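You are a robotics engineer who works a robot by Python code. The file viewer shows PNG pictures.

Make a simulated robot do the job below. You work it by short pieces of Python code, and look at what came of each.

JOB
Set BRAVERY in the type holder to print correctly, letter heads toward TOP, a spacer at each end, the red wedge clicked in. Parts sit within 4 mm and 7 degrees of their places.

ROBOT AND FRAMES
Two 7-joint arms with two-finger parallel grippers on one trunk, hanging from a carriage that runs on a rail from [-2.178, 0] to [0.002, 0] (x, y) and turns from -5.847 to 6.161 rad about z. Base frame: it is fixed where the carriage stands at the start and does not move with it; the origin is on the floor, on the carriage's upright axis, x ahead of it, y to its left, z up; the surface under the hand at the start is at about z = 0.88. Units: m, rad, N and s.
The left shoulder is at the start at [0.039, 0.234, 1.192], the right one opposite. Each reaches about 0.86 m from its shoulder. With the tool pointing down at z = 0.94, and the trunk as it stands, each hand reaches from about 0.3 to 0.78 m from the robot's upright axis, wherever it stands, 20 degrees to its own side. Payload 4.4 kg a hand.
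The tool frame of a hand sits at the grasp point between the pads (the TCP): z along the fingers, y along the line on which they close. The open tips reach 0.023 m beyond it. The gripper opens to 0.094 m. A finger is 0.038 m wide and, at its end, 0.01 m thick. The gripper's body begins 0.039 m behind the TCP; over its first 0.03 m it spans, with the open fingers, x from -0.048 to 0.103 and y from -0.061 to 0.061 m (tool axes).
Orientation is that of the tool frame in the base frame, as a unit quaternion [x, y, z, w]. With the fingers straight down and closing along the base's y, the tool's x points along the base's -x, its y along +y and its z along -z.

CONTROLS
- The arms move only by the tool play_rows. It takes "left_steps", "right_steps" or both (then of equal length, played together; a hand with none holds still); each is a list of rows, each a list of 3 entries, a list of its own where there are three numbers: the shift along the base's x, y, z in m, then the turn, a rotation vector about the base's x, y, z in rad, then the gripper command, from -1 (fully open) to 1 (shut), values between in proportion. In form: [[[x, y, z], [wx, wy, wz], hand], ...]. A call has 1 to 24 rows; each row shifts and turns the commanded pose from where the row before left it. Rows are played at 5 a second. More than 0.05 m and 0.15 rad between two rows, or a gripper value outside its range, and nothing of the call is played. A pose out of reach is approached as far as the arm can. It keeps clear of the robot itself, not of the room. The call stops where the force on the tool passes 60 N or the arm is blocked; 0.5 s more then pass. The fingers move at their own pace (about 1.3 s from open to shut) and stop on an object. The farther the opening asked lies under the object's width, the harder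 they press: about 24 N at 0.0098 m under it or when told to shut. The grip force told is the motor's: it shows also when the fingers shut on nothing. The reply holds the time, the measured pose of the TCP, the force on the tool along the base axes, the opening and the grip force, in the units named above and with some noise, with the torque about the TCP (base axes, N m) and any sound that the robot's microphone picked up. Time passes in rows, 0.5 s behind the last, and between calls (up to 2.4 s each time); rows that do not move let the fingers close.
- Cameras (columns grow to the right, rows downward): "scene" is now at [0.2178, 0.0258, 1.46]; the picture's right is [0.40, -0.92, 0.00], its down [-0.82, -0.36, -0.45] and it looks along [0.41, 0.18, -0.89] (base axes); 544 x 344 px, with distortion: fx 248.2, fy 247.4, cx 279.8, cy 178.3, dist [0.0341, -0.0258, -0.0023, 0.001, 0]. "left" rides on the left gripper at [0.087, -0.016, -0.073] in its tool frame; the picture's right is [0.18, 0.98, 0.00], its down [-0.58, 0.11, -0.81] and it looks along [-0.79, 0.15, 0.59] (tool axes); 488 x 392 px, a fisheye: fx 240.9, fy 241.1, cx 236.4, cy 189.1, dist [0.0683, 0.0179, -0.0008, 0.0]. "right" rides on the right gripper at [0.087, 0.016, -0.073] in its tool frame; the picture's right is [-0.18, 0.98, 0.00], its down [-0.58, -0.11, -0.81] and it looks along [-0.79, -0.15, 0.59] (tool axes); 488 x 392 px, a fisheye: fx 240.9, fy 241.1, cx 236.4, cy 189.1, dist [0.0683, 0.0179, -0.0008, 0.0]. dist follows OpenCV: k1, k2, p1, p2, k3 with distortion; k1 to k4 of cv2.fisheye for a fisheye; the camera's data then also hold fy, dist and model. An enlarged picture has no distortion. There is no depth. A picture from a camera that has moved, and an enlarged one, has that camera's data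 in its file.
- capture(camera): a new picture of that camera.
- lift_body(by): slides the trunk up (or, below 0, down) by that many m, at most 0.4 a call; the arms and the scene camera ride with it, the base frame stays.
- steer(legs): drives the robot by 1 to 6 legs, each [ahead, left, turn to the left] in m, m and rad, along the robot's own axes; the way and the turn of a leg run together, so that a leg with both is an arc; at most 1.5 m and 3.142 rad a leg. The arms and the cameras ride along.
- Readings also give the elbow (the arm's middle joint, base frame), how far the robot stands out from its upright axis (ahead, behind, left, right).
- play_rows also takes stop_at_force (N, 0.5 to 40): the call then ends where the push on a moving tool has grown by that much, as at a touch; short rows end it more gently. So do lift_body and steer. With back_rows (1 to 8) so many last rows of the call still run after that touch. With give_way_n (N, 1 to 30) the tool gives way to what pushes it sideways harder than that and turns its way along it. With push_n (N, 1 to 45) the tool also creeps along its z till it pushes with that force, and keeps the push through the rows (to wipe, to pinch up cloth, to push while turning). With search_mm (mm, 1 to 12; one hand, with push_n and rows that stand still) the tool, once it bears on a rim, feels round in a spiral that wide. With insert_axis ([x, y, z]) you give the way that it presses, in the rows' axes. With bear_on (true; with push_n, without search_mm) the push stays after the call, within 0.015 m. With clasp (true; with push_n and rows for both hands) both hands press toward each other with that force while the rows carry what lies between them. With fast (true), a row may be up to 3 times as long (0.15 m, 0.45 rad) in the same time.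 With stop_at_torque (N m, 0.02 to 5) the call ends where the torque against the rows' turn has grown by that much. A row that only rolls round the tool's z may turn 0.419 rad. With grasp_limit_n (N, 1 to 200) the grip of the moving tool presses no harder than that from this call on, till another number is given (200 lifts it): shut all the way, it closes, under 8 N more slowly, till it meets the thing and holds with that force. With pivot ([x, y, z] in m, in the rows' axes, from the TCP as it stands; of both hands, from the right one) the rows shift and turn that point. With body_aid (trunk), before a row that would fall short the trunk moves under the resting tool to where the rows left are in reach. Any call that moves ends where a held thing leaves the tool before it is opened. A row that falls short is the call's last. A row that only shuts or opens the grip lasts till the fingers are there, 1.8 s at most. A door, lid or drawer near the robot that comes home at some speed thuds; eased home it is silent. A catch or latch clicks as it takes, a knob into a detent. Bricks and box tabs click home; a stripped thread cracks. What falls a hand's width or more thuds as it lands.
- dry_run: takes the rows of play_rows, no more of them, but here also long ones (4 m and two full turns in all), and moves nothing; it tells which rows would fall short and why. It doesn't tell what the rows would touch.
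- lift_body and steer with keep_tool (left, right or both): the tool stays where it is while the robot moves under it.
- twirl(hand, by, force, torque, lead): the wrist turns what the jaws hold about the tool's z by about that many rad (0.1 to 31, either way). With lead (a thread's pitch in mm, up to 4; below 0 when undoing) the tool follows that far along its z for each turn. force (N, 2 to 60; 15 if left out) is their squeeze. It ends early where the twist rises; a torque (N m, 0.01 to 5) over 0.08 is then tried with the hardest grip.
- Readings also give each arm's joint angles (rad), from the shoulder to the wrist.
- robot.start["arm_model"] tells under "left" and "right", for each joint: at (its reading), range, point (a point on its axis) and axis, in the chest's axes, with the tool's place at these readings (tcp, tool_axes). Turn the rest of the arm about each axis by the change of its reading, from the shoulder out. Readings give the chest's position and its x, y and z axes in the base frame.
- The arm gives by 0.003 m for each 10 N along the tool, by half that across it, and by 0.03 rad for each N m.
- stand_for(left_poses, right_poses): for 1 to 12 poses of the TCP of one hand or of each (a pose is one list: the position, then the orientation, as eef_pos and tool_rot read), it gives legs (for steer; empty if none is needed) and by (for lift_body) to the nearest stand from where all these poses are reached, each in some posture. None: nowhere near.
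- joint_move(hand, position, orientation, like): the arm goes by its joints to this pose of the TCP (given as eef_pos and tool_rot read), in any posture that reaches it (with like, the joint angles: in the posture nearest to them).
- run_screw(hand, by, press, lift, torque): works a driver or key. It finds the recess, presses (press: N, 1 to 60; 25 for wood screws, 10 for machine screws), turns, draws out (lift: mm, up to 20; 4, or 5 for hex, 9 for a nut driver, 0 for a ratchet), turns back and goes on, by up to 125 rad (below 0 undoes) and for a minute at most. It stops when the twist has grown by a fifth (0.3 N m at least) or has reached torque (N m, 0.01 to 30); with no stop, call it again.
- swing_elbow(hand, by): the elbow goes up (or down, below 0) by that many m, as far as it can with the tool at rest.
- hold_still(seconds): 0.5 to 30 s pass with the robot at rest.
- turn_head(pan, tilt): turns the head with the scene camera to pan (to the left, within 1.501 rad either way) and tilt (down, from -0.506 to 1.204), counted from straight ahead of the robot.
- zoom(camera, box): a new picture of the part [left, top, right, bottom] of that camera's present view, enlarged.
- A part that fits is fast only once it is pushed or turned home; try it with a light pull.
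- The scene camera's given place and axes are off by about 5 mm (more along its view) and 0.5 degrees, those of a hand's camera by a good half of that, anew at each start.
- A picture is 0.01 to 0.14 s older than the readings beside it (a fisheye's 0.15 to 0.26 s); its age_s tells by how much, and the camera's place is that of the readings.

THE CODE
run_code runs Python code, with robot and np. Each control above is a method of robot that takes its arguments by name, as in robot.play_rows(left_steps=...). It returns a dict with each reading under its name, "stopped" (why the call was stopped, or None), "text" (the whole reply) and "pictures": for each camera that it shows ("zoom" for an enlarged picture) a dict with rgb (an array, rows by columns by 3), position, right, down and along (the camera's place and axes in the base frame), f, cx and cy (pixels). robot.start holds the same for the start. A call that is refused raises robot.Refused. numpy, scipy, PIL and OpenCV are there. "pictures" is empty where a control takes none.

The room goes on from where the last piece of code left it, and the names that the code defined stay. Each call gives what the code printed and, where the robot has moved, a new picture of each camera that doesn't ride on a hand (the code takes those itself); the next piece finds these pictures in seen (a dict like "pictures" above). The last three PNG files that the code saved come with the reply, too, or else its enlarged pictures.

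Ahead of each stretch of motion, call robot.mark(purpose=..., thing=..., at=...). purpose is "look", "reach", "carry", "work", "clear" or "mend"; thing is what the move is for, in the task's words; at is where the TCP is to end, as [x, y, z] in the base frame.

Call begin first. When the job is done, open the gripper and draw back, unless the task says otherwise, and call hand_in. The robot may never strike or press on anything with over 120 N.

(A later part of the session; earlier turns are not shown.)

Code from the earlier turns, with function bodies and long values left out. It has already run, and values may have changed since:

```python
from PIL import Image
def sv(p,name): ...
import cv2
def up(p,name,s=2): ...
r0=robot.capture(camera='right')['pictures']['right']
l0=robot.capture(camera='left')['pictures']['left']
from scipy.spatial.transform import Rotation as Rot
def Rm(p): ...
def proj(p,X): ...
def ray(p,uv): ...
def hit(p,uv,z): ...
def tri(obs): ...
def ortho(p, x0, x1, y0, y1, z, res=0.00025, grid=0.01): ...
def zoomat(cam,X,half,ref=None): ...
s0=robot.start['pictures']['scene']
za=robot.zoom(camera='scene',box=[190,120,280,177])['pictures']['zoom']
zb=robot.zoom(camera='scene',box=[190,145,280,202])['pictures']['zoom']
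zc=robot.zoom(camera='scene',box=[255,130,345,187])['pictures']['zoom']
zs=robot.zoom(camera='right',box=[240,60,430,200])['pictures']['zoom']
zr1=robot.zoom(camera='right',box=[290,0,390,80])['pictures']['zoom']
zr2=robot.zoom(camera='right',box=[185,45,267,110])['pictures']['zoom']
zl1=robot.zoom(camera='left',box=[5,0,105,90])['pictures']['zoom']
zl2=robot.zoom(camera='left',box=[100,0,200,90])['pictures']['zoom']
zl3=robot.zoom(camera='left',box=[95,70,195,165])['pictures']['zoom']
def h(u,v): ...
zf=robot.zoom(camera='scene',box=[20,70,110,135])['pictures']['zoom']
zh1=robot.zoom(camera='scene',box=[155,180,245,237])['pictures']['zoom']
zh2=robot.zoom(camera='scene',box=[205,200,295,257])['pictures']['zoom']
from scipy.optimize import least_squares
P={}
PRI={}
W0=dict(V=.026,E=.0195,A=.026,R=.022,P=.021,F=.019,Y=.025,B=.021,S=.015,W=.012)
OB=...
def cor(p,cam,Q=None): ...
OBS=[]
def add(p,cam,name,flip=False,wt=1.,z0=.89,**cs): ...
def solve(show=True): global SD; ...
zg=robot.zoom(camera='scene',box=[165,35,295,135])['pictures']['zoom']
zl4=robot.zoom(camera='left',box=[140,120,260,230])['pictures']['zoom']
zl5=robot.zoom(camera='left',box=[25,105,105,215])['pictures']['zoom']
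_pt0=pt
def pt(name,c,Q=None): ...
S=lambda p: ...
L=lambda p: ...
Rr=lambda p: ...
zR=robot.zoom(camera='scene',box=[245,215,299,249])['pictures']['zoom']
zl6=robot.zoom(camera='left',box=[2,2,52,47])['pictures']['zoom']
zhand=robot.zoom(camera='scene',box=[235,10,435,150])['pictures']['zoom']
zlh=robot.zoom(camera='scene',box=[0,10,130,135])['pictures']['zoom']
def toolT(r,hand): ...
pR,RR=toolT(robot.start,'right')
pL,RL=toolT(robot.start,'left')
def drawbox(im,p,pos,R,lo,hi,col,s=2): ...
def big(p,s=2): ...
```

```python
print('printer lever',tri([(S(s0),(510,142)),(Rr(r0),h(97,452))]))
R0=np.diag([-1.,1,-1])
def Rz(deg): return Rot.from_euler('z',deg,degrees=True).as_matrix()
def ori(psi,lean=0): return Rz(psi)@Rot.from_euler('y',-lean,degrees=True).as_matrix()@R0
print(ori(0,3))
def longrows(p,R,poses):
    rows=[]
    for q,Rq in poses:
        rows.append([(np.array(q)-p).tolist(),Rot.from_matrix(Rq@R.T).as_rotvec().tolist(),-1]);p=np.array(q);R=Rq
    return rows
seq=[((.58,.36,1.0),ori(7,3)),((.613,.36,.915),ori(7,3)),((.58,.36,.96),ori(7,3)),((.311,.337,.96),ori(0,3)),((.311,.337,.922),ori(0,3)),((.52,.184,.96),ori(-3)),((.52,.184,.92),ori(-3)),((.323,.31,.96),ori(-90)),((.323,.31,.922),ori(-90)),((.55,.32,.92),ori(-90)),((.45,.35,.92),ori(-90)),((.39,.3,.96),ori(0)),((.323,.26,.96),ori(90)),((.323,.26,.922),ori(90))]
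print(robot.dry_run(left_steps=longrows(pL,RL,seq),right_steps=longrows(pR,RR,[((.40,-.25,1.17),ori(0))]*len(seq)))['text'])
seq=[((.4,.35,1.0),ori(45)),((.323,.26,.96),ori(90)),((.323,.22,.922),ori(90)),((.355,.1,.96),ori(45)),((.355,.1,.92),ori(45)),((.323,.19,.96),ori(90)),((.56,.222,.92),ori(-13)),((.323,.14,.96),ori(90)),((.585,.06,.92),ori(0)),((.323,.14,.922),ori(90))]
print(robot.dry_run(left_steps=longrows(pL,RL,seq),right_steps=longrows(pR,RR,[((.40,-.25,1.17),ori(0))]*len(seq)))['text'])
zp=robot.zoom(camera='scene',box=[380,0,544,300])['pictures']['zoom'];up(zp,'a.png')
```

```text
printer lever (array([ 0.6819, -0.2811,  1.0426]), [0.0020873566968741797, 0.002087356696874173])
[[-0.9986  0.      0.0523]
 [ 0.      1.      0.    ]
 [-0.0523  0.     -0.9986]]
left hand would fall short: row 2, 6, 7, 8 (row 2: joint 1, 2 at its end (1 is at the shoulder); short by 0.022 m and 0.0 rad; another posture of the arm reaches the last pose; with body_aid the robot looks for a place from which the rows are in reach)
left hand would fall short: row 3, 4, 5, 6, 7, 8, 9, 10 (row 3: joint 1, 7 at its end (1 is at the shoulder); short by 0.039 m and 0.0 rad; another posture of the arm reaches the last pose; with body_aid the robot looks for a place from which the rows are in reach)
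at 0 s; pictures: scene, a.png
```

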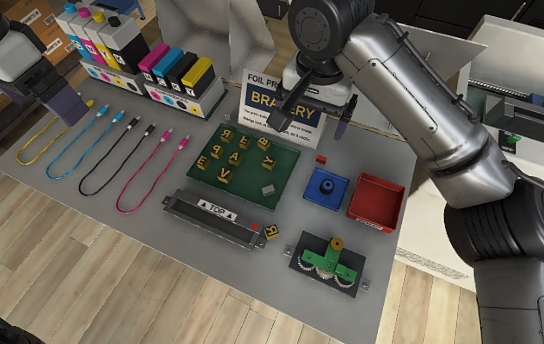

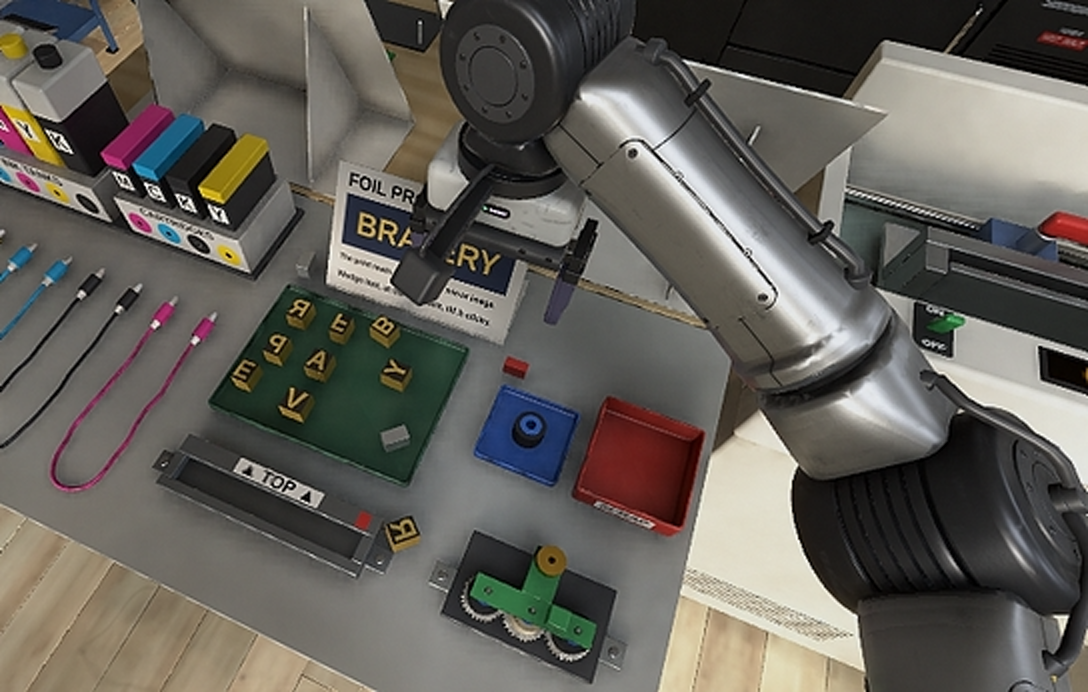

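```python
AM=robot.start['arm_model']
def fk(hand,q,chest):
    m=AM[hand];R=np.eye(3);t=np.zeros(3);pts=[]
    for i in range(7):
        a=np.array(m['axis'][i]);a/=np.linalg.norm(a);p=np.array(m['point'][i])
        pts.append(R@p+t+chest)
        Ri=Rot.from_rotvec(a*(q[i]-m['at'][i])).as_matrix()
        t=R@(p-Ri@p)+t;R=R@Ri
    return R@np.array(m['tcp'])+t+chest,R@np.array(m['tool_axes']).T,np.array(pts)
ch=np.array(robot.start['chest position'])
print(fk('left',robot.start['left_joint angles'],ch))
def ik(hand,p,R,q0,chest=ch,ez=None):
    rg=np.array(AM[hand]['range'])
    def f(q):
        a,b,pts=fk(hand,q,chest)
        return np.r_[(a-p)*10,Rot.from_matrix(b@R.T).as_rotvec()*3,(q-q0)*.002,0 if ez is None else (pts[3][2]-ez)*.3]
    s=least_squares(f,np.clip(q0,rg[:,0]+1e-3,rg[:,1]-1e-3),bounds=(rg[:,0],rg[:,1]))
    return s.x,np.linalg.norm(s.fun[:6]),fk(hand,s.x,chest)[2][3]
for name,p,R in [('pre',(.56,.36,1.0),ori(7,3)),('SA',(.613,.36,.915),ori(7,3)),('SAs',(.311,.337,.922),ori(0)),('Y',(.52,.184,.92),ori(0)),('Ys',(.323,.31,.922),ori(-90)),('R1',(.55,.32,.92),ori(-90)),('Es',(.323,.26,.922),ori(90)),('R2',(.355,.1,.92),ori(45)),('R2',(.355,.1,.92),ori(-135)),('W',(.585,.06,.92),ori(0)),('Ws',(.323,.14,.922),ori(90)),('Ws',(.323,.14,.922),ori(-90))]:
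    for ez in (1.05,1.12,1.2):
        q,e,el=ik('left',np.array(p),R,np.array([1.,1.0,1.2,1.8,1.7,-1.5,1.]),ez=ez);print(name,ez,q.round(2),round(e,4),el.round(3))
qq=lambda p,R:list(map(float,p))+Rot.from_matrix(R).as_quat().tolist()
print(robot.stand_for(left_poses=[qq((.613,.36,.915),ori(7,3)),qq((.323,.31,.922),ori(-90)),qq((.323,.14,.922),ori(-90)),qq((.323,.24,.922),ori(90)),qq((.585,.06,.92),ori(0)),qq((.355,.1,.92),ori(45))])['text'])
```

```text
(array([0.3281, 0.446 , 1.1918]), array([[-1.    , -0.0012,  0.    ],
       [-0.0012,  1.    ,  0.0008],
       [-0.    ,  0.0008, -1.    ]]), array([[0.0377, 0.1608, 1.1918],
       [0.0377, 0.2337, 1.1918],
       [0.0366, 0.3453, 1.2049],
       [0.0622, 0.6045, 1.2486],
       [0.1574, 0.5711, 1.2892],
       [0.3281, 0.4459, 1.3538],
       [0.3281, 0.4459, 1.2988]]))
pre 1.05 [ 0.94  0.8  -0.68  1.62  1.1  -1.92  0.64] 0.0 [0.274 0.49  1.05 ]
pre 1.12 [ 1.21  0.94 -1.13  1.62  1.33 -1.68  0.73] 0.0 [0.27  0.52  1.119]
pre 1.2 [ 1.62  0.98 -1.73  1.62  1.56 -1.42  0.77] 0.0 [0.273 0.527 1.199]
SA 1.05 [ 1.    0.73 -0.91  1.32  1.08 -1.65  0.54] 0.0 [0.297 0.466 1.05 ]
SA 1.12 [ 1.29  0.82 -1.44  1.32  1.37 -1.41  0.63] 0.0 [0.306 0.486 1.119]
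SA 1.2 [ 1.64  0.78 -2.05  1.32  1.7  -1.13  0.63] 0.0 [0.325 0.476 1.199]
SAs 1.05 [ 0.17  1.19 -0.4   2.41  1.17 -1.71  0.92] 0.0 [0.092 0.577 1.05 ]
SAs 1.12 [ 0.62  1.36 -0.95  2.41  1.22 -1.5   1.01] 0.0 [0.113 0.595 1.119]
SAs 1.2 [ 1.81  1.35 -2.24  2.41  1.27 -1.24  1.09] 0.0 [0.144 0.594 1.198]
Y 1.05 [ 1.06  0.66 -1.17  1.75  1.19 -1.71  0.99] 0.0 [0.318 0.439 1.05 ]
Y 1.12 [ 1.33  0.7  -1.55  1.75  1.36 -1.48  1.06] 0.0 [0.335 0.451 1.119]
Y 1.2 [ 1.63  0.66 -1.97  1.75  1.55 -1.2   1.09] 0.0 [0.352 0.439 1.199]
Ys 1.05 [ 0.42  1.16 -0.65  2.4   1.17 -1.71 -0.56] 0.0 [0.128 0.57  1.05 ]
Ys 1.12 [ 0.92  1.29 -1.24  2.4   1.23 -1.5  -0.47] 0.0 [0.15  0.585 1.119]
Ys 1.2 [ 1.74  1.25 -2.17  2.4   1.27 -1.24 -0.39] 0.0 [0.181 0.581 1.198]
R1 1.05 [ 0.96  0.82 -0.97  1.61  1.17 -1.71 -0.93] 0.0 [0.273 0.49  1.05 ]
R1 1.12 [ 1.27  0.9  -1.44  1.61  1.38 -1.47 -0.86] 0.0 [0.285 0.508 1.119]
R1 1.2 [ 1.65  0.86 -2.    1.61  1.61 -1.2  -0.84] 0.0 [0.303 0.5   1.199]
Es 1.05 [ 0.69  1.08 -0.97  2.43  1.17 -1.72  2.77] 0.0 [0.179 0.552 1.049]
Es 1.12 [ 1.15  1.15 -1.5   2.43  1.22 -1.5   2.86] 0.0 [0.204 0.563 1.119]
Es 1.2 [ 1.69  1.09 -2.12  2.43  1.26 -1.24  2.95] 0.0 [0.235 0.553 1.199]
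R2 1.05 [ 1.1   0.61 -1.42  2.25  1.19 -1.71  2.37] 0.0 [0.329 0.424 1.049]
R2 1.12 [ 1.36  0.62 -1.7   2.25  1.27 -1.48  2.44] 0.0 [0.353 0.425 1.119]
R2 1.2 [ 1.63  0.55 -2.01  2.25  1.35 -1.22  2.51] 0.0 [0.372 0.405 1.199]
R2 1.05 [ 1.1   0.61 -1.42  2.25  1.19 -1.71 -0.78] 0.0 [0.329 0.424 1.05 ]
R2 1.12 [ 1.36  0.62 -1.7   2.25  1.27 -1.48 -0.7 ] 0.0 [0.353 0.425 1.12 ]
R2 1.2 [ 1.63  0.55 -2.01  2.25  1.35 -1.22 -0.63] 0.0 [0.372 0.405 1.199]
W 1.05 [ 1.14  0.28 -1.19  1.36  1.11 -1.71  0.96] 0.0 [0.377 0.31  1.05 ]
W 1.12 [ 1.37  0.33 -1.57  1.36  1.4  -1.47  1.04] 0.0 [0.395 0.324 1.119]
W 1.2 [ 1.62  0.27 -1.99  1.36  1.71 -1.19  1.05] 0.0 [0.406 0.307 1.199]
Ws 1.05 [ 0.7   0.64 -1.    2.39  1.05 -2.01  3.  ] 0.005 [0.255 0.435 0.96 ]
Ws 1.12 [ 0.7   0.64 -1.    2.39  1.05 -2.01  3.  ] 0.0052 [0.255 0.435 0.96 ]
Ws 1.2 [ 0.7   0.64 -1.    2.39  1.05 -2.01  3.  ] 0.0054 [0.255 0.435 0.96 ]
Ws 1.05 [ 1.05  0.74 -1.4   2.39  1.18 -1.71  0.01] 0.0 [0.298 0.464 1.05 ]
Ws 1.12 [ 1.34  0.75 -1.71  2.39  1.23 -1.49  0.1 ] 0.0 [0.325 0.465 1.119]
Ws 1.2 [ 1.64  0.67 -2.05  2.39  1.28 -1.24  0.18] 0.0 [0.349 0.445 1.199]
legs: []
by: 0.0
at 0 s; pictures: scene
```

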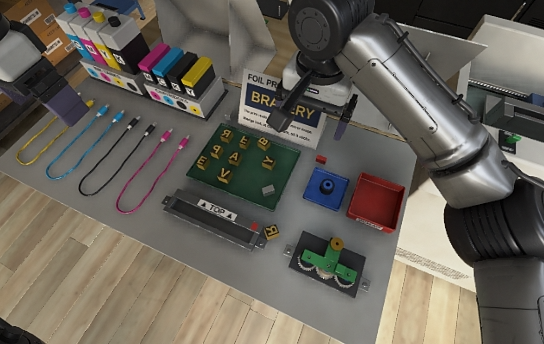

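```python
tail=[((.56,.36,1.0),ori(7,3)),((.613,.36,.915),ori(7,3)),((.58,.36,.96),ori(7,3)),((.311,.337,.96),ori(0,3)),((.311,.337,.922),ori(0,3)),((.52,.184,.96),ori(-3)),((.52,.184,.92),ori(-3)),((.323,.31,.96),ori(-90)),((.323,.31,.922),ori(-90)),((.55,.32,.92),ori(-90)),((.323,.28,.922),ori(-90)),((.39,.3,.96),ori(0)),((.45,.35,.92),ori(90)),((.39,.3,.96),ori(0)),((.323,.14,.922),ori(-90)),((.585,.06,.92),ori(0))]
for first in [(.33,.446,1.0),(.36,.42,1.02),(.40,.44,1.05),(.30,.45,.98)]:
    seq=[(first,ori(0))]+tail
    print(first,robot.dry_run(left_steps=longrows(pL,RL,seq),right_steps=longrows(pR,RR,[((.40,-.22,1.19),ori(0))]*len(seq)))['text'])
for ez in (1.2,1.25): print(ik('right',np.array((.40,-.22,1.17)),ori(0),np.array(robot.start['right_joint angles']),ez=ez))
```

```text
(0.33, 0.446, 1.0) every row is in reach
(0.36, 0.42, 1.02) left hand would fall short: row 3, 7, 8, 9, 16, 17 (row 3: joint 1, 2 at its end (1 is at the shoulder); short by 0.019 m and 0.0 rad; another posture of the arm reaches the last pose; with body_aid the robot looks for a place from which the rows are in reach)
(0.4, 0.44, 1.05) left hand would fall short: row 3, 7, 8, 9, 16, 17 (row 3: joint 1, 2 at its end (1 is at the shoulder); short by 0.018 m and 0.0 rad; another posture of the arm reaches the last pose; with body_aid the robot looks for a place from which the rows are in reach)
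(0.3, 0.45, 0.98) every row is in reach
(array([ 1.5462,  0.8668, -1.0863,  2.1558,  1.8277, -1.9639,  1.3366]), np.float64(2.246992440095191e-06), array([ 0.3016, -0.5025,  1.1999]))
(array([ 1.7789,  0.9187, -1.375 ,  2.1558,  1.8822, -1.7964,  1.2853]), np.float64(2.6723846862168063e-06), array([ 0.2827, -0.514 ,  1.2498]))
at 0 s; pictures: scene
```

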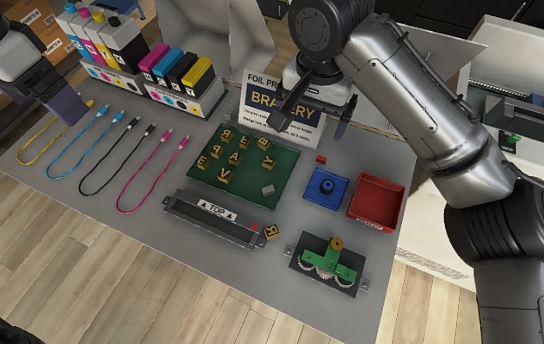

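```python
from scipy.spatial.transform import Slerp
from scipy.ndimage import gaussian_filter1d
last=robot.start
G={'left':-1.,'right':-1.}
def gcmd(o): return float(np.clip(1-2*o/.094,-1,1))
def path(p,R,wps,n=None,vmax=.04,wmax=.14,sm=.012):
    Ps=[np.array(p,float)]+[np.array(w[0],float) for w in wps];Rs=[R]+[w[1] for w in wps]
    d=[max(np.linalg.norm(Ps[i+1]-Ps[i]),Rot.from_matrix(Rs[i+1]@Rs[i].T).magnitude()*vmax/wmax,1e-6) for i in range(len(wps))]
    s=np.r_[0,np.cumsum(d)];N=600;u=np.linspace(0,s[-1],N)
    X=np.stack([np.interp(u,s,np.array(Ps)[:,k]) for k in range(3)],1)
    if len(wps)>1:
        Xe=np.r_[2*X[0]-X[:0:-1],X,2*X[-1]-X[-2::-1]]
        X=gaussian_filter1d(Xe,sm/s[-1]*N,axis=0)[N-1:2*N-1]
    if n is None: n=int(np.ceil(s[-1]/vmax+1.8))
    v=np.ones(n)
    for i,f in enumerate((.4,.8)): 
        if n>2*i+1: v[i]=min(v[i],f)
    for i,f in enumerate((.3,.7)):
        if n>2*i+1: v[-1-i]=min(v[-1-i],f)
    t=np.clip(np.r_[0,np.cumsum(v)]/v.sum()*s[-1],0,s[-1])
    Xs=np.stack([np.interp(t,u,X[:,k]) for k in range(3)],1)
    Rr_=Slerp(s,Rot.from_matrix(np.array(Rs)))(t)
    return [[(Xs[i+1]-Xs[i]).tolist(),(Rr_[i+1]*Rr_[i].inv()).as_rotvec().tolist()] for i in range(n)]
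def yawof(R): return np.degrees(np.arctan2(-R[0,1],R[1,1]))
def rep(r,tgt=None,hand='left'):
    global last; last=r
    p,R=toolT(r,hand)
    print('t',r['clock'],'stop',r['stopped'],'p',p,'yaw %.2f'%yawof(R),'z',R[:,2].round(3),'F',r[hand+'_contact_force'],'M',r[hand+'_moment'],'open',r[hand+'_opening'],'gf',r[hand+'_grip_force'])
    if tgt is not None: print('   err mm',((p-tgt[0])*1e3).round(2),'mrad',(Rot.from_matrix(R@tgt[1].T).as_rotvec()*1e3).round(1),'q',r[hand+'_joint angles'],'el',r[hand+'_elbow'],'ch',r['chest position'])
    ex=[k for k in r if k not in robot.start]
    if ex: print('   ',{k:r[k] for k in ex})
def go(wps,g=None,n=None,vmax=.04,wmax=.14,sm=.012,g_from=0,start=None,**kw):
    p,R=start or toolT(last,'left')
    rows=path(p,R,wps,n,vmax,wmax,sm)
    g0=G['left']
    if g is not None: G['left']=g
    rows=[r+[G['left'] if i>=g_from else g0] for i,r in enumerate(rows)]
    for i in range(0,len(rows),24):
        r=robot.play_rows(left_steps=rows[i:i+24],**kw)
        if r['stopped']: break
    rep(r,(np.array(wps[-1][0]),wps[-1][1]));return r
tl=((.33,.43,1.0),ori(0));tr=((.42,-.18,1.17),ori(0))
print(robot.dry_run(left_steps=longrows(pL,RL,[tl]+tail),right_steps=longrows(pR,RR,[tr]*(len(tail)+1)))['text'])
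```

```text
every row is in reach
at 0 s; pictures: scene
```

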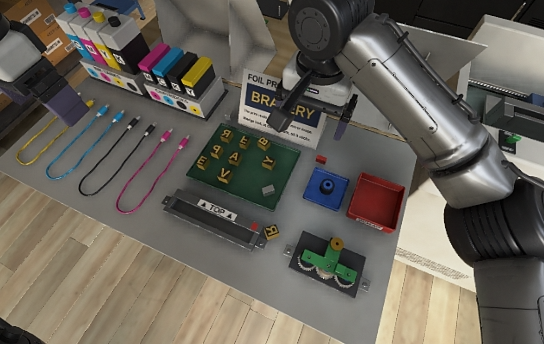

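```python
robot.mark(purpose='reach',thing='spacer',at=[.613,.361,.916])
G['left']=gcmd(.034)
a=path(pL,RL,[tl],n=10);b=path(pR,RR,[tr],n=10)
r=robot.play_rows(left_steps=[x+[G['left']] for x in a],right_steps=[x+[-1] for x in b])
rep(r,tl);print(r['text'])
l1=robot.capture(camera='left')['pictures']['left'];up(l1,'a.png')
z11=zoomat('left',(.325,.34,.897),55,l1);up(z11,'b.png')
z12=zoomat('left',(.47,.31,.9),55,l1);up(z12,'c.png')
```

```text
t 2.5 stop None p [0.3295 0.4301 0.9994] yaw -0.00 z [ 0.002 -0.004 -1.   ] F [0.5, -0.5, -0.6] M [0.0, -0.02, -0.02] open 0.0343 gf 0.1
   err mm [-0.5  0.1 -0.6] mrad [-4. -2.  0.] q [-0.237, 1.389, 0.25, 2.281, 1.445, -1.693, 0.66] el [0.055, 0.6082, 1.1273] ch [-0.0024, -0.0006, 1.1917]
    {"left joints allow a turn about the tool's z of": [3.665, -2.269], "right joints allow a turn about the tool's z of": [1.745, -4.363]}
clock: 2.5
left_eef_pos: [0.3295, 0.4301, 0.9994]
left_tool_rot: [0.0, 1.0, -0.002, 0.001]
left_contact_force: [0.5, -0.5, -0.6]
left_moment: [0.0, -0.02, -0.02]
left_opening: 0.0343
left_grip_force: 0.1
left_joint angles: [-0.237, 1.389, 0.25, 2.281, 1.445, -1.693, 0.66]
left_elbow: [0.055, 0.6082, 1.1273]
right_eef_pos: [0.4198, -0.1794, 1.1688]
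right_tool_rot: [0.0, 1.0, 0.0, 0.002]
right_contact_force: [0.3, -0.1, -0.3]
right_moment: [0.03, 0.04, 0.01]
right_opening: 0.0938
right_grip_force: 0.1
right_joint angles: [1.752, 0.792, -1.363, 2.086, 1.852, -1.796, 1.337]
right_elbow: [0.3145, -0.4791, 1.2486]
left joints allow a turn about the tool's z of: [3.665, -2.269]
right joints allow a turn about the tool's z of: [1.745, -4.363]
trunk travel left (down, up): [-0.329, 0.441]
robot x, y, heading: [-0.0035, -0.0013, -0.002]
stands out: [0.469, 0.094, 0.681, 0.552]
chest position: [-0.0024, -0.0006, 1.1917]
chest axes: [[1.0, 0.0, 0.0], [0.0, 1.0, 0.0], [0.0, 0.0, 1.0]]
head pan, tilt: [0.41, 1.101]
at 2 s; pictures: scene, a.png, b.png, c.png
```

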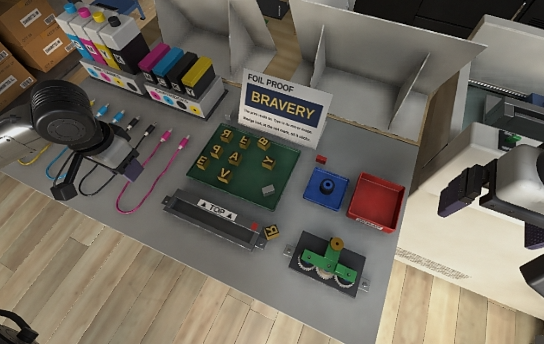

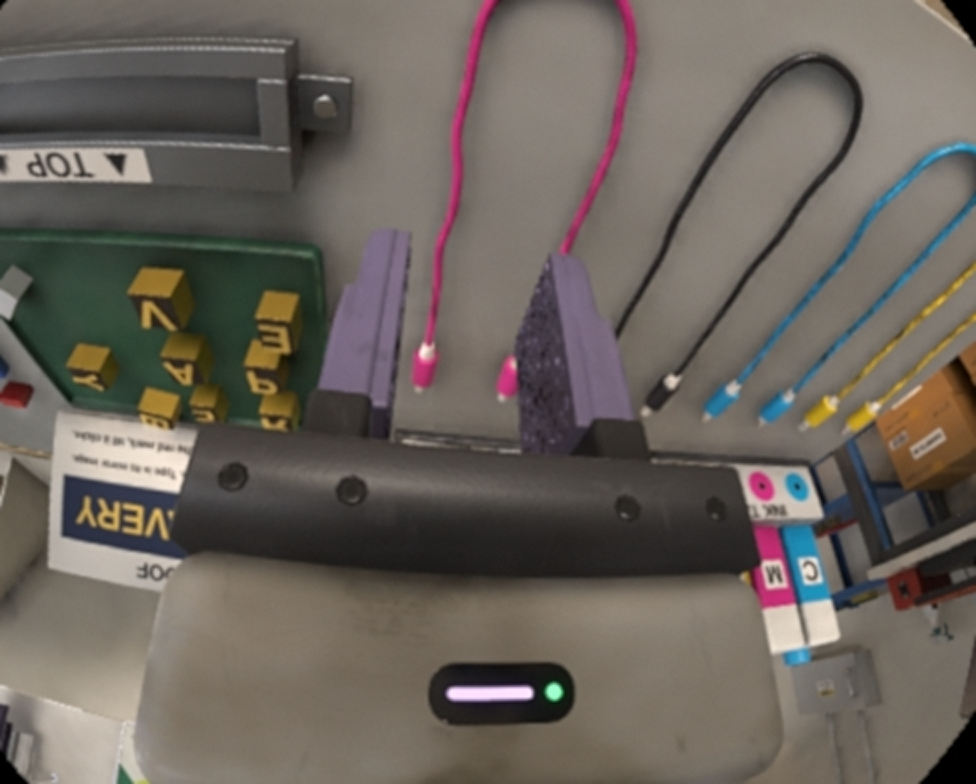

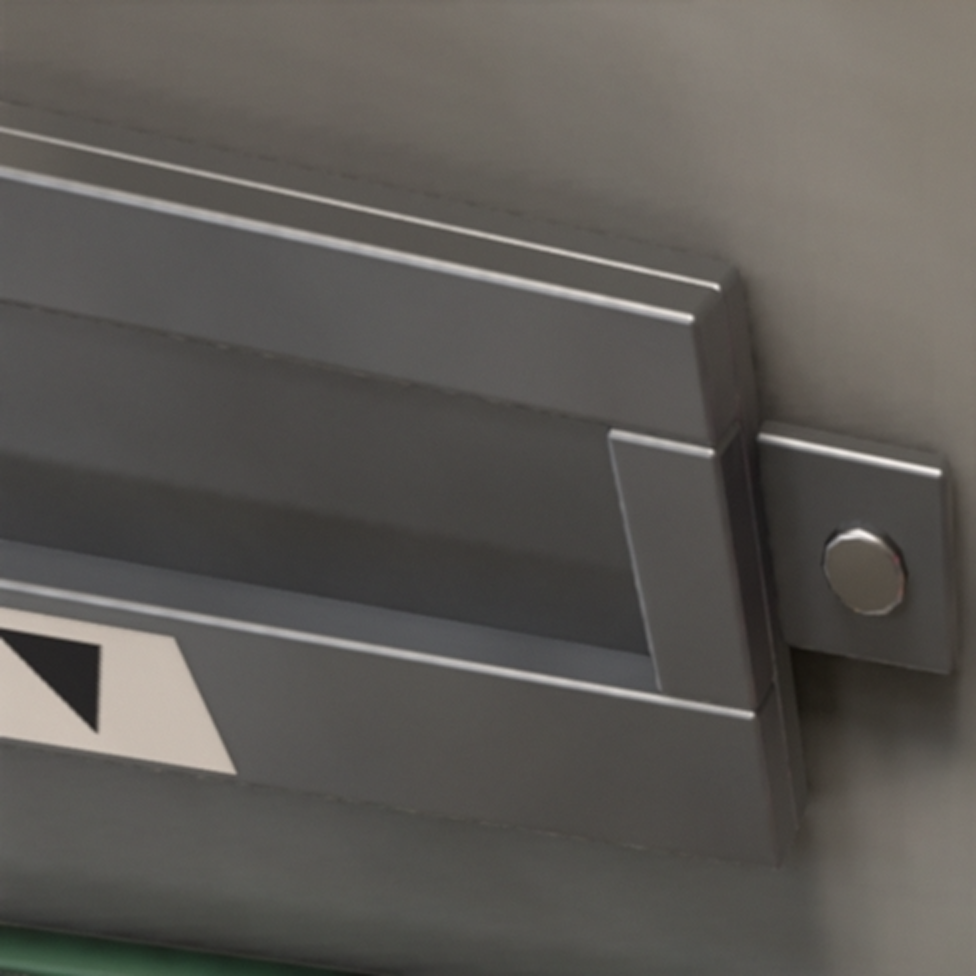

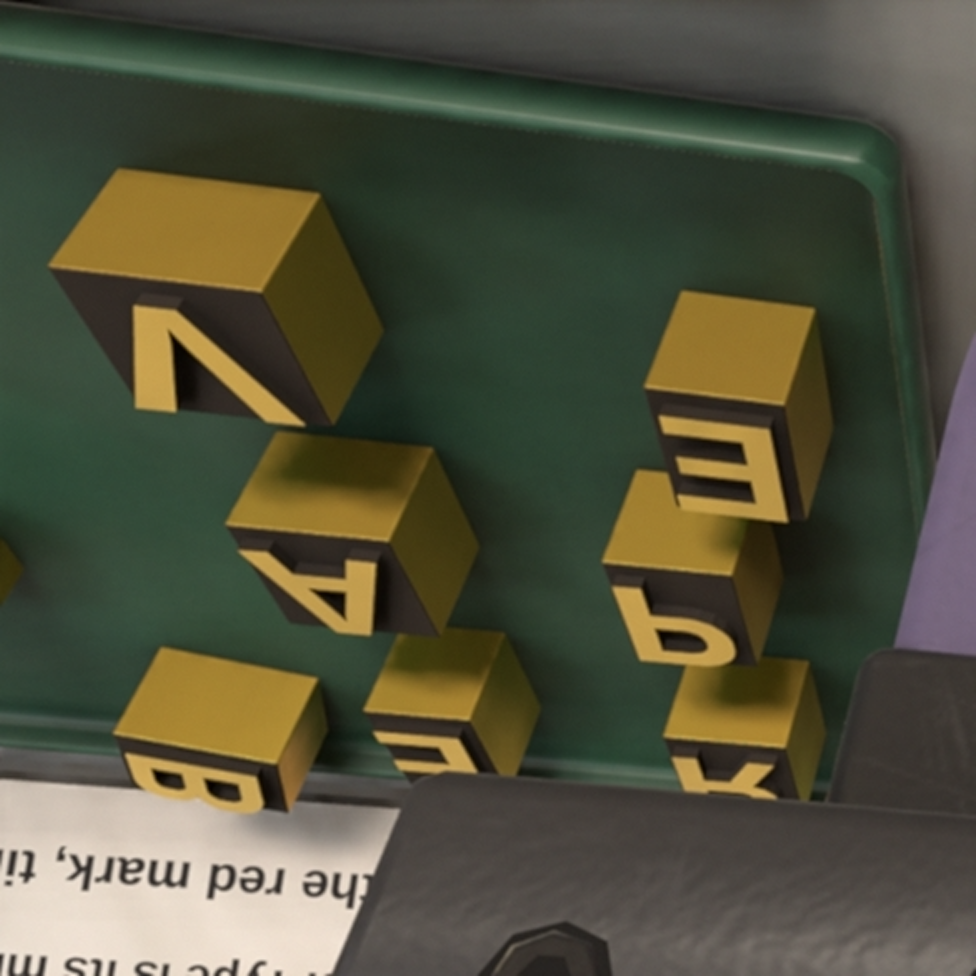

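```python
add(z12,'left','V',wt=.6,nr=(49,266),nl=(263,291),fl=(333,427),nrb=(119,168),nlb=(319,192),flb=(383,331))
add(z12,'left','E',wt=.6,nr=(644,388),nl=(783,403),fl=(806,520),nrb=(682,291),nlb=(814,307),flb=(833,427))
add(z12,'left','A',wt=.6,nr=(226,525),nl=(391,540),fl=(442,635),nrb=(276,432),nlb=(433,448),flb=(479,546))
add(z12,'left','P',wt=.6,nr=(602,563),nl=(732,573),nrb=(637,470))
add(z12,'left','F',wt=.6,nr=(363,711),nl=(470,721),nlb=(503,631))
add(z12,'left','R1',wt=.6,nr=(664,738),nl=(784,747),nlb=(808,660))
add(z12,'left','B',wt=.6,fr=(114,733),nr=(277,765),frb=(162,647),nrb=(319,678))
add(z11,'left','top',wt=.6,Lnl=(175,638),Lfl=(238,775))
add(z11,'left','C',wt=.3,nl=(607,427),fl=(659,689))
solve()
zsg=robot.zoom(camera='scene',box=[230,65,340,155])['pictures']['zoom'];up(zsg,'c.png')
r=go([((.585,.357,.955),ori(7,3))])
l2=robot.capture(camera='left')['pictures']['left'];up(l2,'a.png')
z21=zoomat('left',(.615,.355,.89),60,l2);up(z21,'b.png')
```

```text
rms 0.8789594002065512
  out ('left', 'SA', 'nlb') [-0.9264 -3.1423]
scene0 5.1(2.2); scene1 0.4(2.2); scene2 1.6(2.5); scene3 8.5(1.3); scene4 -0.2(1.9); scene5 -3.2(2.8); left0 2.4(2.0); left1 1.5(1.9); left2 -5.3(2.7); left3 0.9(0.7); left4 1.6(2.6); left5 6.3(1.9); right0 -0.3(2.0); right1 -0.6(1.9); right2 3.2(2.6); right3 -6.7(1.9); right4 1.7(2.8); right5 8.1(2.1); zt 878.5(2.1); zy 882.0(2.1); H 20.2(0.1); D 27.8(0.1); HS 18.9(0.2); HW 19.2(0.4); hH 17.3(0.4); hF 8.2(1.0); wV 27.0(0.1); wE 19.9(0.1); wA 24.8(0.1); wR 22.8(0.1); wP 20.8(0.1); wF 18.9(0.1); wY 23.8(0.1); wB 21.7(0.1); wS 15.9(0.1); wW 11.8(0.1); Vx 439.7(2.5); Vy 270.7(2.0); Vt 0.7(0.3); Ex 450.3(2.5); Ey 342.5(2.0); Et -0.0(0.3); Ax 496.3(2.5); Ay 271.4(2.1); At 0.3(0.3); R1x 552.1(2.5); R1y 328.5(2.1); R1t 0.7(0.3); Px 495.6(2.5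); Py 327.8(2.1); Pt 1.2(0.3); Fx 552.7(2.5); Fy 272.1(2.1); Ft 0.8(0.3); Yx 520.2(2.5); Yy 184.1(2.1); Yt 87.1(0.2); Bx 570.2(2.5); By 223.0(2.1); Bt -103.2(0.3); R2x 355.0(2.5); R2y 99.7(2.0); R2t -45.0(0.3); SBx 446.0(2.5); SBy 150.9(2.0); SBt -45.1(0.3); SAx 628.4(2.6); SAy 363.4(2.2); SAt 6.8(0.4); Wx 587.0(2.6); Wy 60.4(2.2); Wt -90.8(0.3); Cx 322.7(2.5); Cy 241.2(2.0); Ct -0.0(0.2); Ca 28.1(0.2); Cb 212.8(0.4); Cn 11.8(0.3); Cf 22.4(0.3); Ce 11.0(0.2); wb1_x 583.1(2.6); wb1_y 73.9(2.2); wb1_z 878.0(2.1); wb2_x 582.8(2.6); wb2_y 47.2(2.2); wb2_z 877.5(2.1); Lnl_x 340.4(2.5); Lnl_y 291.1(2.0); Lfl_x 357.7(2.5); Lfl_y 291.2(2.0); Lfr_x 357.4(2.5); Lfr_y 190.7(2.0); Lnr_x 340.5(2.5); Lnr_y 190.7(2.0); Mnl_x 340.3(2.5); Mnl_y 146.9(2.0); Mnr_x 340.5(2.5); Mnr_y 135.1(2.0); Mfr_x 356.4(2.5); Mfr_y 135.2(2.0); Mfl_x 356.2(2.5); Mfl_y 147.2(2.0); sgbr_x 619.0(2.6); sgbr_y 86.5(2.2); sgbr_z 882.6(2.1); sgbl_x 614.4(2.6); sgbl_y 327.7(2.2); sgbl_z 882.6(2.1); wb3_x 579.4(179.6); wb3_y 85.1(182.8); wb3_z 890.0(200.0); sgtr_x 695.4(2.7); sgtr_y 87.1(2.3); sgtr_z 1012.4(2.1); sgtl_x 689.2(2.6); sgtl_y 328.8(2.3); sgtl_z 1014.1(2.1); zR 879.8(2.1); DW 26.6(0.1); R2a 18.5(6.2); R2b 129.3(5.5)
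t 5.0 stop None p [0.5855 0.3564 0.9562] yaw 7.01 z [ 0.047  0.015 -0.999] F [-0.7, 0.1, 0.4] M [0.0, 0.0, -0.02] open 0.0343 gf 0.0
   err mm [ 0.5 -0.6  1.2] mrad [8.5 4.8 0.2] q [0.988, 0.787, -0.843, 1.491, 1.101, -1.772, 0.616] el [0.284, 0.4825, 1.0547] ch [-0.0024, -0.0006, 1.1918]
    {"left joints allow a turn about the tool's z of": [3.665, -2.443]}
at 5 s; pictures: scene, c.png, a.png, b.png
```

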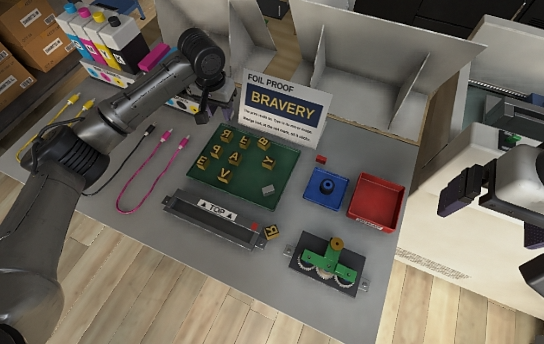

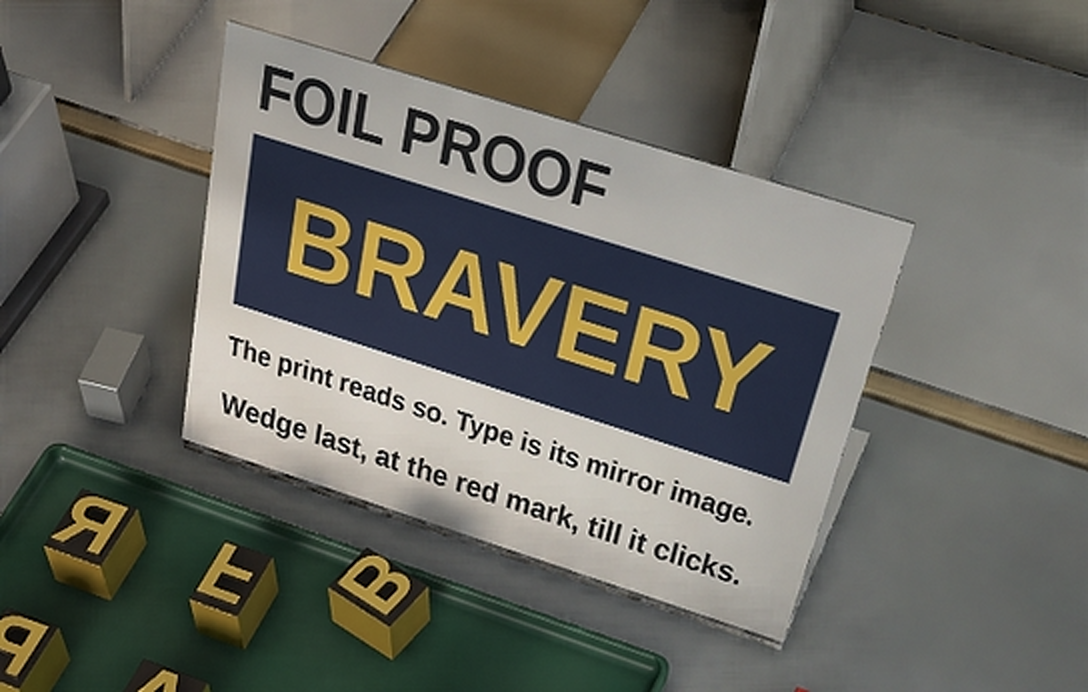

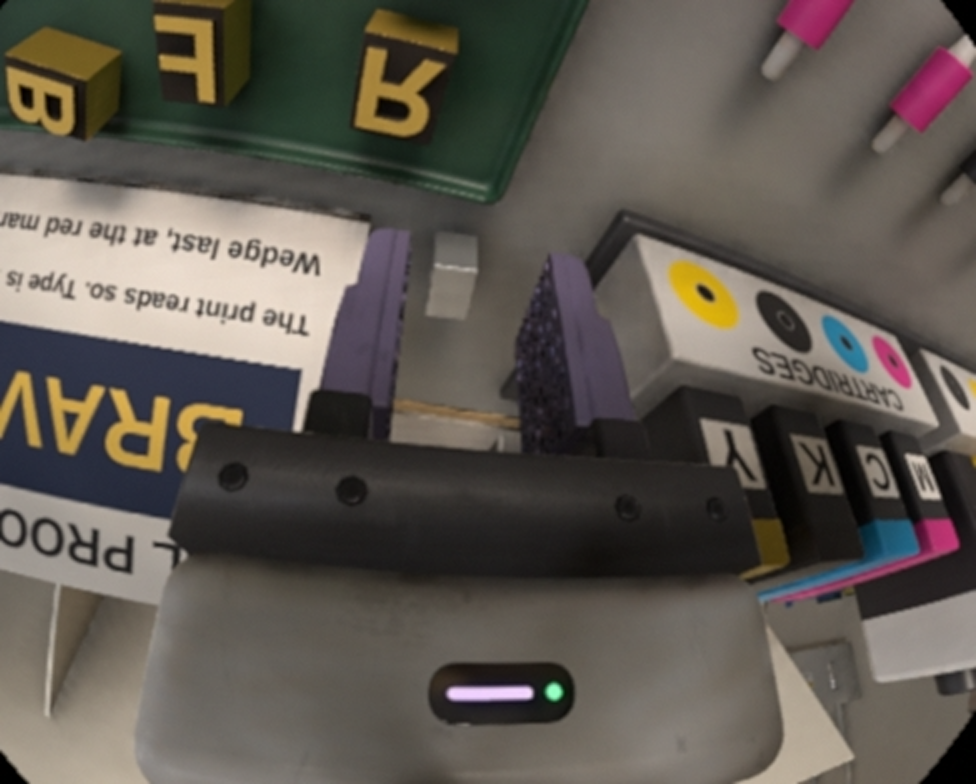

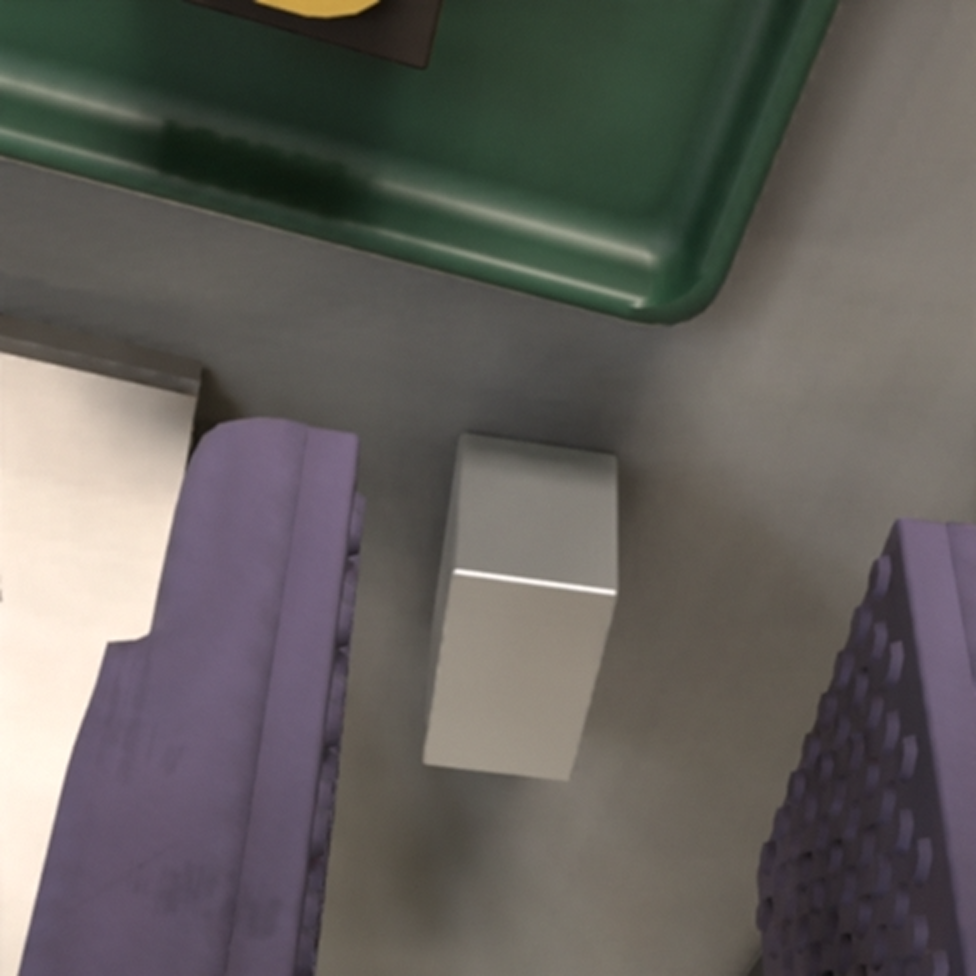

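```python
_pt1=pt
def pt(name,c,Q=None):
    Q=Q or P
    if name=='tool':
        f,s,op,p,R=c
        if f=='tip': x=[Q['tipx'],s*(op/2+Q['tipdy']),Q['tipz']]
        if f=='s1': x=[Q['sx'],s*Q['sy1'],Q['sz']]
        if f=='s2': x=[Q['sx'],s*Q['sy2'],Q['sz']]
        if f=='fs': x=[s*Q['fsx'],-(op/2+.014),Q['fsz']]
        return p+R@np.array(x)
    return _pt1(name,c,Q)
P.update(tipx=.018,tipdy=.0005,tipz=.023,sx=.026,sy1=.038,sy2=.021,sz=-.046,fsx=.008,fsz=-.025)
PRI.update(tipx=(.018,.001),tipdy=(.0005,.0007),tipz=(.0228,.0004))
def addt(p,cam,f,s,op,pose,uv,wt=1.): OBS.append((p,cam,'tool',(f,s,op,pose[0],pose[1]),np.array(h(*uv)),wt))
def camtool(p,hand='left'):
    # tool pose that belongs to a hand camera's picture
    ref=(l0,pL,RL) if hand=='left' else (r0,pR,RR)
    Rc=Rm(ref[0])@ref[2]; tc=(ref[0]['position']-ref[1])@ref[2]
    R=Rm(p).T@Rc; return p['position']-R@tc,R
print(camtool(z21)[0],camtool(l2)[0],toolT(last,'left')[0],(l0['position']-pL)@RL,Rot.from_matrix(camtool(z21)[1]@toolT(last,'left')[1].T).as_rotvec())
addt(z21,'left','tip',-1,.0343,camtool(z21),(358,434),.6);addt(z21,'left','tip',1,.0343,camtool(z21),(897,519),.6)
addt(zl3,'left','tip',-1,.094,(pL,RL),(549,467),.6)
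for f,s,uv in (('s1',-1,(232,476)),('s2',-1,(351,490)),('s2',1,(627,508)),('s1',1,(716,509))): addt(l0,'left',f,s,0,(pL,RL),uv)
for f,s,uv in (('s1',-1,(197,511)),('s2',-1,(290,510)),('s2',1,(597,492)),('s1',1,(731,475))): addt(r0,'right',f,s,0,(pR,RR),uv)
addt(zs,'right','tip',1,.094,(pR,RR),(975-603,975-552),.6)
addt(zhand,'scene','s1',-1,0,(pR,RR),(550,503),.7);addt(zhand,'scene','s2',-1,0,(pR,RR),(493,484),.7)
addt(zf,'scene','fs',1,.094,(pL,RL),(378,276),.5);addt(zf,'scene','fs',-1,.094,(pL,RL),(505,167),.5)
add(z21,'left','SA',wt=.5,nr=(454,570),nl=(617,593),fl=(570,780),fr=(423,764),nrb=(461,433),nlb=(617,455))
add(z21,'left','R1',wt=.5,fl=(428,68));add(z21,'left','pt',wt=.5,sgbl=(197,396))
OBS[:]=[o for o in OBS if not(o[2]=='SA' and o[0] is zl3 and o[3]=='nlb')]
solve()
z22=zoomat('left',(.555,.3,.9),60,l2);up(z22,'a.png')
z23=zoomat('left',(.57,.225,.9),42,l2);up(z23,'b.png')
s2=zoomat('scene',(.59,.35,.96),45,s0);up(s2,'c.png')
```

```text
[0.5867 0.3563 0.9556] [0.5867 0.3563 0.9556] [0.5855 0.3564 0.9562] [ 0.0874 -0.0165 -0.0734] [-0.003  -0.0013  0.0002]
rms 1.0118815214702412
  out ('scene', 'B', 'fr') [-1.8615  2.6376]
  out ('scene', 'W', 'fr') [2.8072 1.3596]
  out ('left', 'SA', 'nl') [-3.067  -1.2673]
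  out ('left', 'SA', 'nrb') [ 1.2955 -4.0207]
  out ('scene', 'SA', 'fl') [-3.0764 -0.8256]
scene0 3.7(0.6); scene1 -1.9(0.5); scene2 -0.7(0.7); scene3 1.0(0.9); scene4 4.2(0.9); scene5 -4.8(0.6); left0 1.1(0.1); left1 -1.6(0.5); left2 -5.6(0.5); left3 0.3(0.3); left4 0.9(0.3); left5 5.1(0.4); right0 0.8(0.1); right1 1.4(0.5); right2 2.1(0.5); right3 -0.2(0.8); right4 -6.4(0.7); right5 -0.9(0.5); zt 875.7(0.7); zy 880.1(0.6); H 20.3(0.1); D 27.8(0.0); HS 19.6(0.2); HW 20.0(0.3); hH 18.5(0.3); hF 9.4(1.0); wV 27.0(0.1); wE 19.9(0.1); wA 24.7(0.1); wR 22.8(0.1); wP 20.8(0.1); wF 18.9(0.1); wY 23.9(0.1); wB 21.8(0.1); wS 15.9(0.1); wW 11.8(0.1); Vx 438.1(0.4); Vy 268.9(0.1); Vt 0.7(0.2); Ex 448.6(0.4); Ey 340.7(0.1); Et -0.0(0.2); Ax 494.7(0.4); Ay 269.6(0.1); At 0.4(0.2); R1x 550.3(0.4); R1y 326.5(0.1); R1t 0.6(0.3); Px 494.0(0.4); Py 325.8(0.1); Pt 1.1(0.3); Fx 551.2(0.4); Fy 270.2(0.1); Ft 0.6(0.2); Yx 518.8(0.4); Yy 182.2(0.1); Yt 87.1(0.2); Bx 568.8(0.4); By 221.0(0.1); Bt -103.2(0.2); R2x 353.5(0.4); R2y 97.7(0.2); R2t -45.0(0.2); SBx 444.6(0.4); SBy 149.0(0.2); SBt -45.0(0.3); SAx 626.9(0.4); SAy 361.3(0.1); SAt 7.0(0.3); Wx 586.5(0.5); Wy 57.6(0.2); Wt -90.6(0.2); Cx 321.0(0.4); Cy 239.5(0.2); Ct 0.0(0.1); Ca 28.1(0.2); Cb 212.9(0.3); Cn 11.9(0.3); Cf 22.5(0.3); Ce 11.0(0.2); wb1_x 582.4(0.5); wb1_y 71.1(0.2); wb1_z 875.7(0.8); wb2_x 582.3(0.5); wb2_y 44.0(0.2); wb2_z 875.2(0.8); Lnl_x 338.7(0.4); Lnl_y 289.5(0.2); Lfl_x 355.9(0.4); Lfl_y 289.6(0.2); Lfr_x 355.8(0.4); Lfr_y 189.0(0.2); Lnr_x 338.9(0.4); Lnr_y 189.0(0.2); Mnl_x 338.7(0.4); Mnl_y 145.1(0.2); Mnr_x 338.9(0.4); Mnr_y 133.3(0.2); Mfr_x 354.8(0.4); Mfr_y 133.4(0.2); Mfl_x 354.7(0.4); Mfl_y 145.4(0.2); sgbr_x 618.2(0.6); sgbr_y 84.0(0.3); sgbr_z 880.5(0.8); sgbl_x 612.9(0.5); sgbl_y 325.5(0.2); sgbl_z 880.7(0.7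); wb3_x 576.6(180.1); wb3_y 84.5(183.3); wb3_z 890.0(200.0); sgtr_x 693.9(0.9); sgtr_y 85.6(0.5); sgtr_z 1011.6(0.8); sgtl_x 687.7(0.6); sgtl_y 327.0(0.3); sgtl_z 1012.3(0.7); zR 877.9(0.7); DW 26.8(0.1); R2a 14.5(6.2); R2b 130.6(5.4); tipx 19.2(0.5); tipdy 0.8(0.1); tipz 22.9(0.4); sx 24.8(0.4); sy1 40.5(0.2); sy2 22.2(0.2); sz -47.2(0.6); fsx 10.0(0.2); fsz -32.7(0.7)
at 5 s; pictures: a.png, b.png, c.png
```

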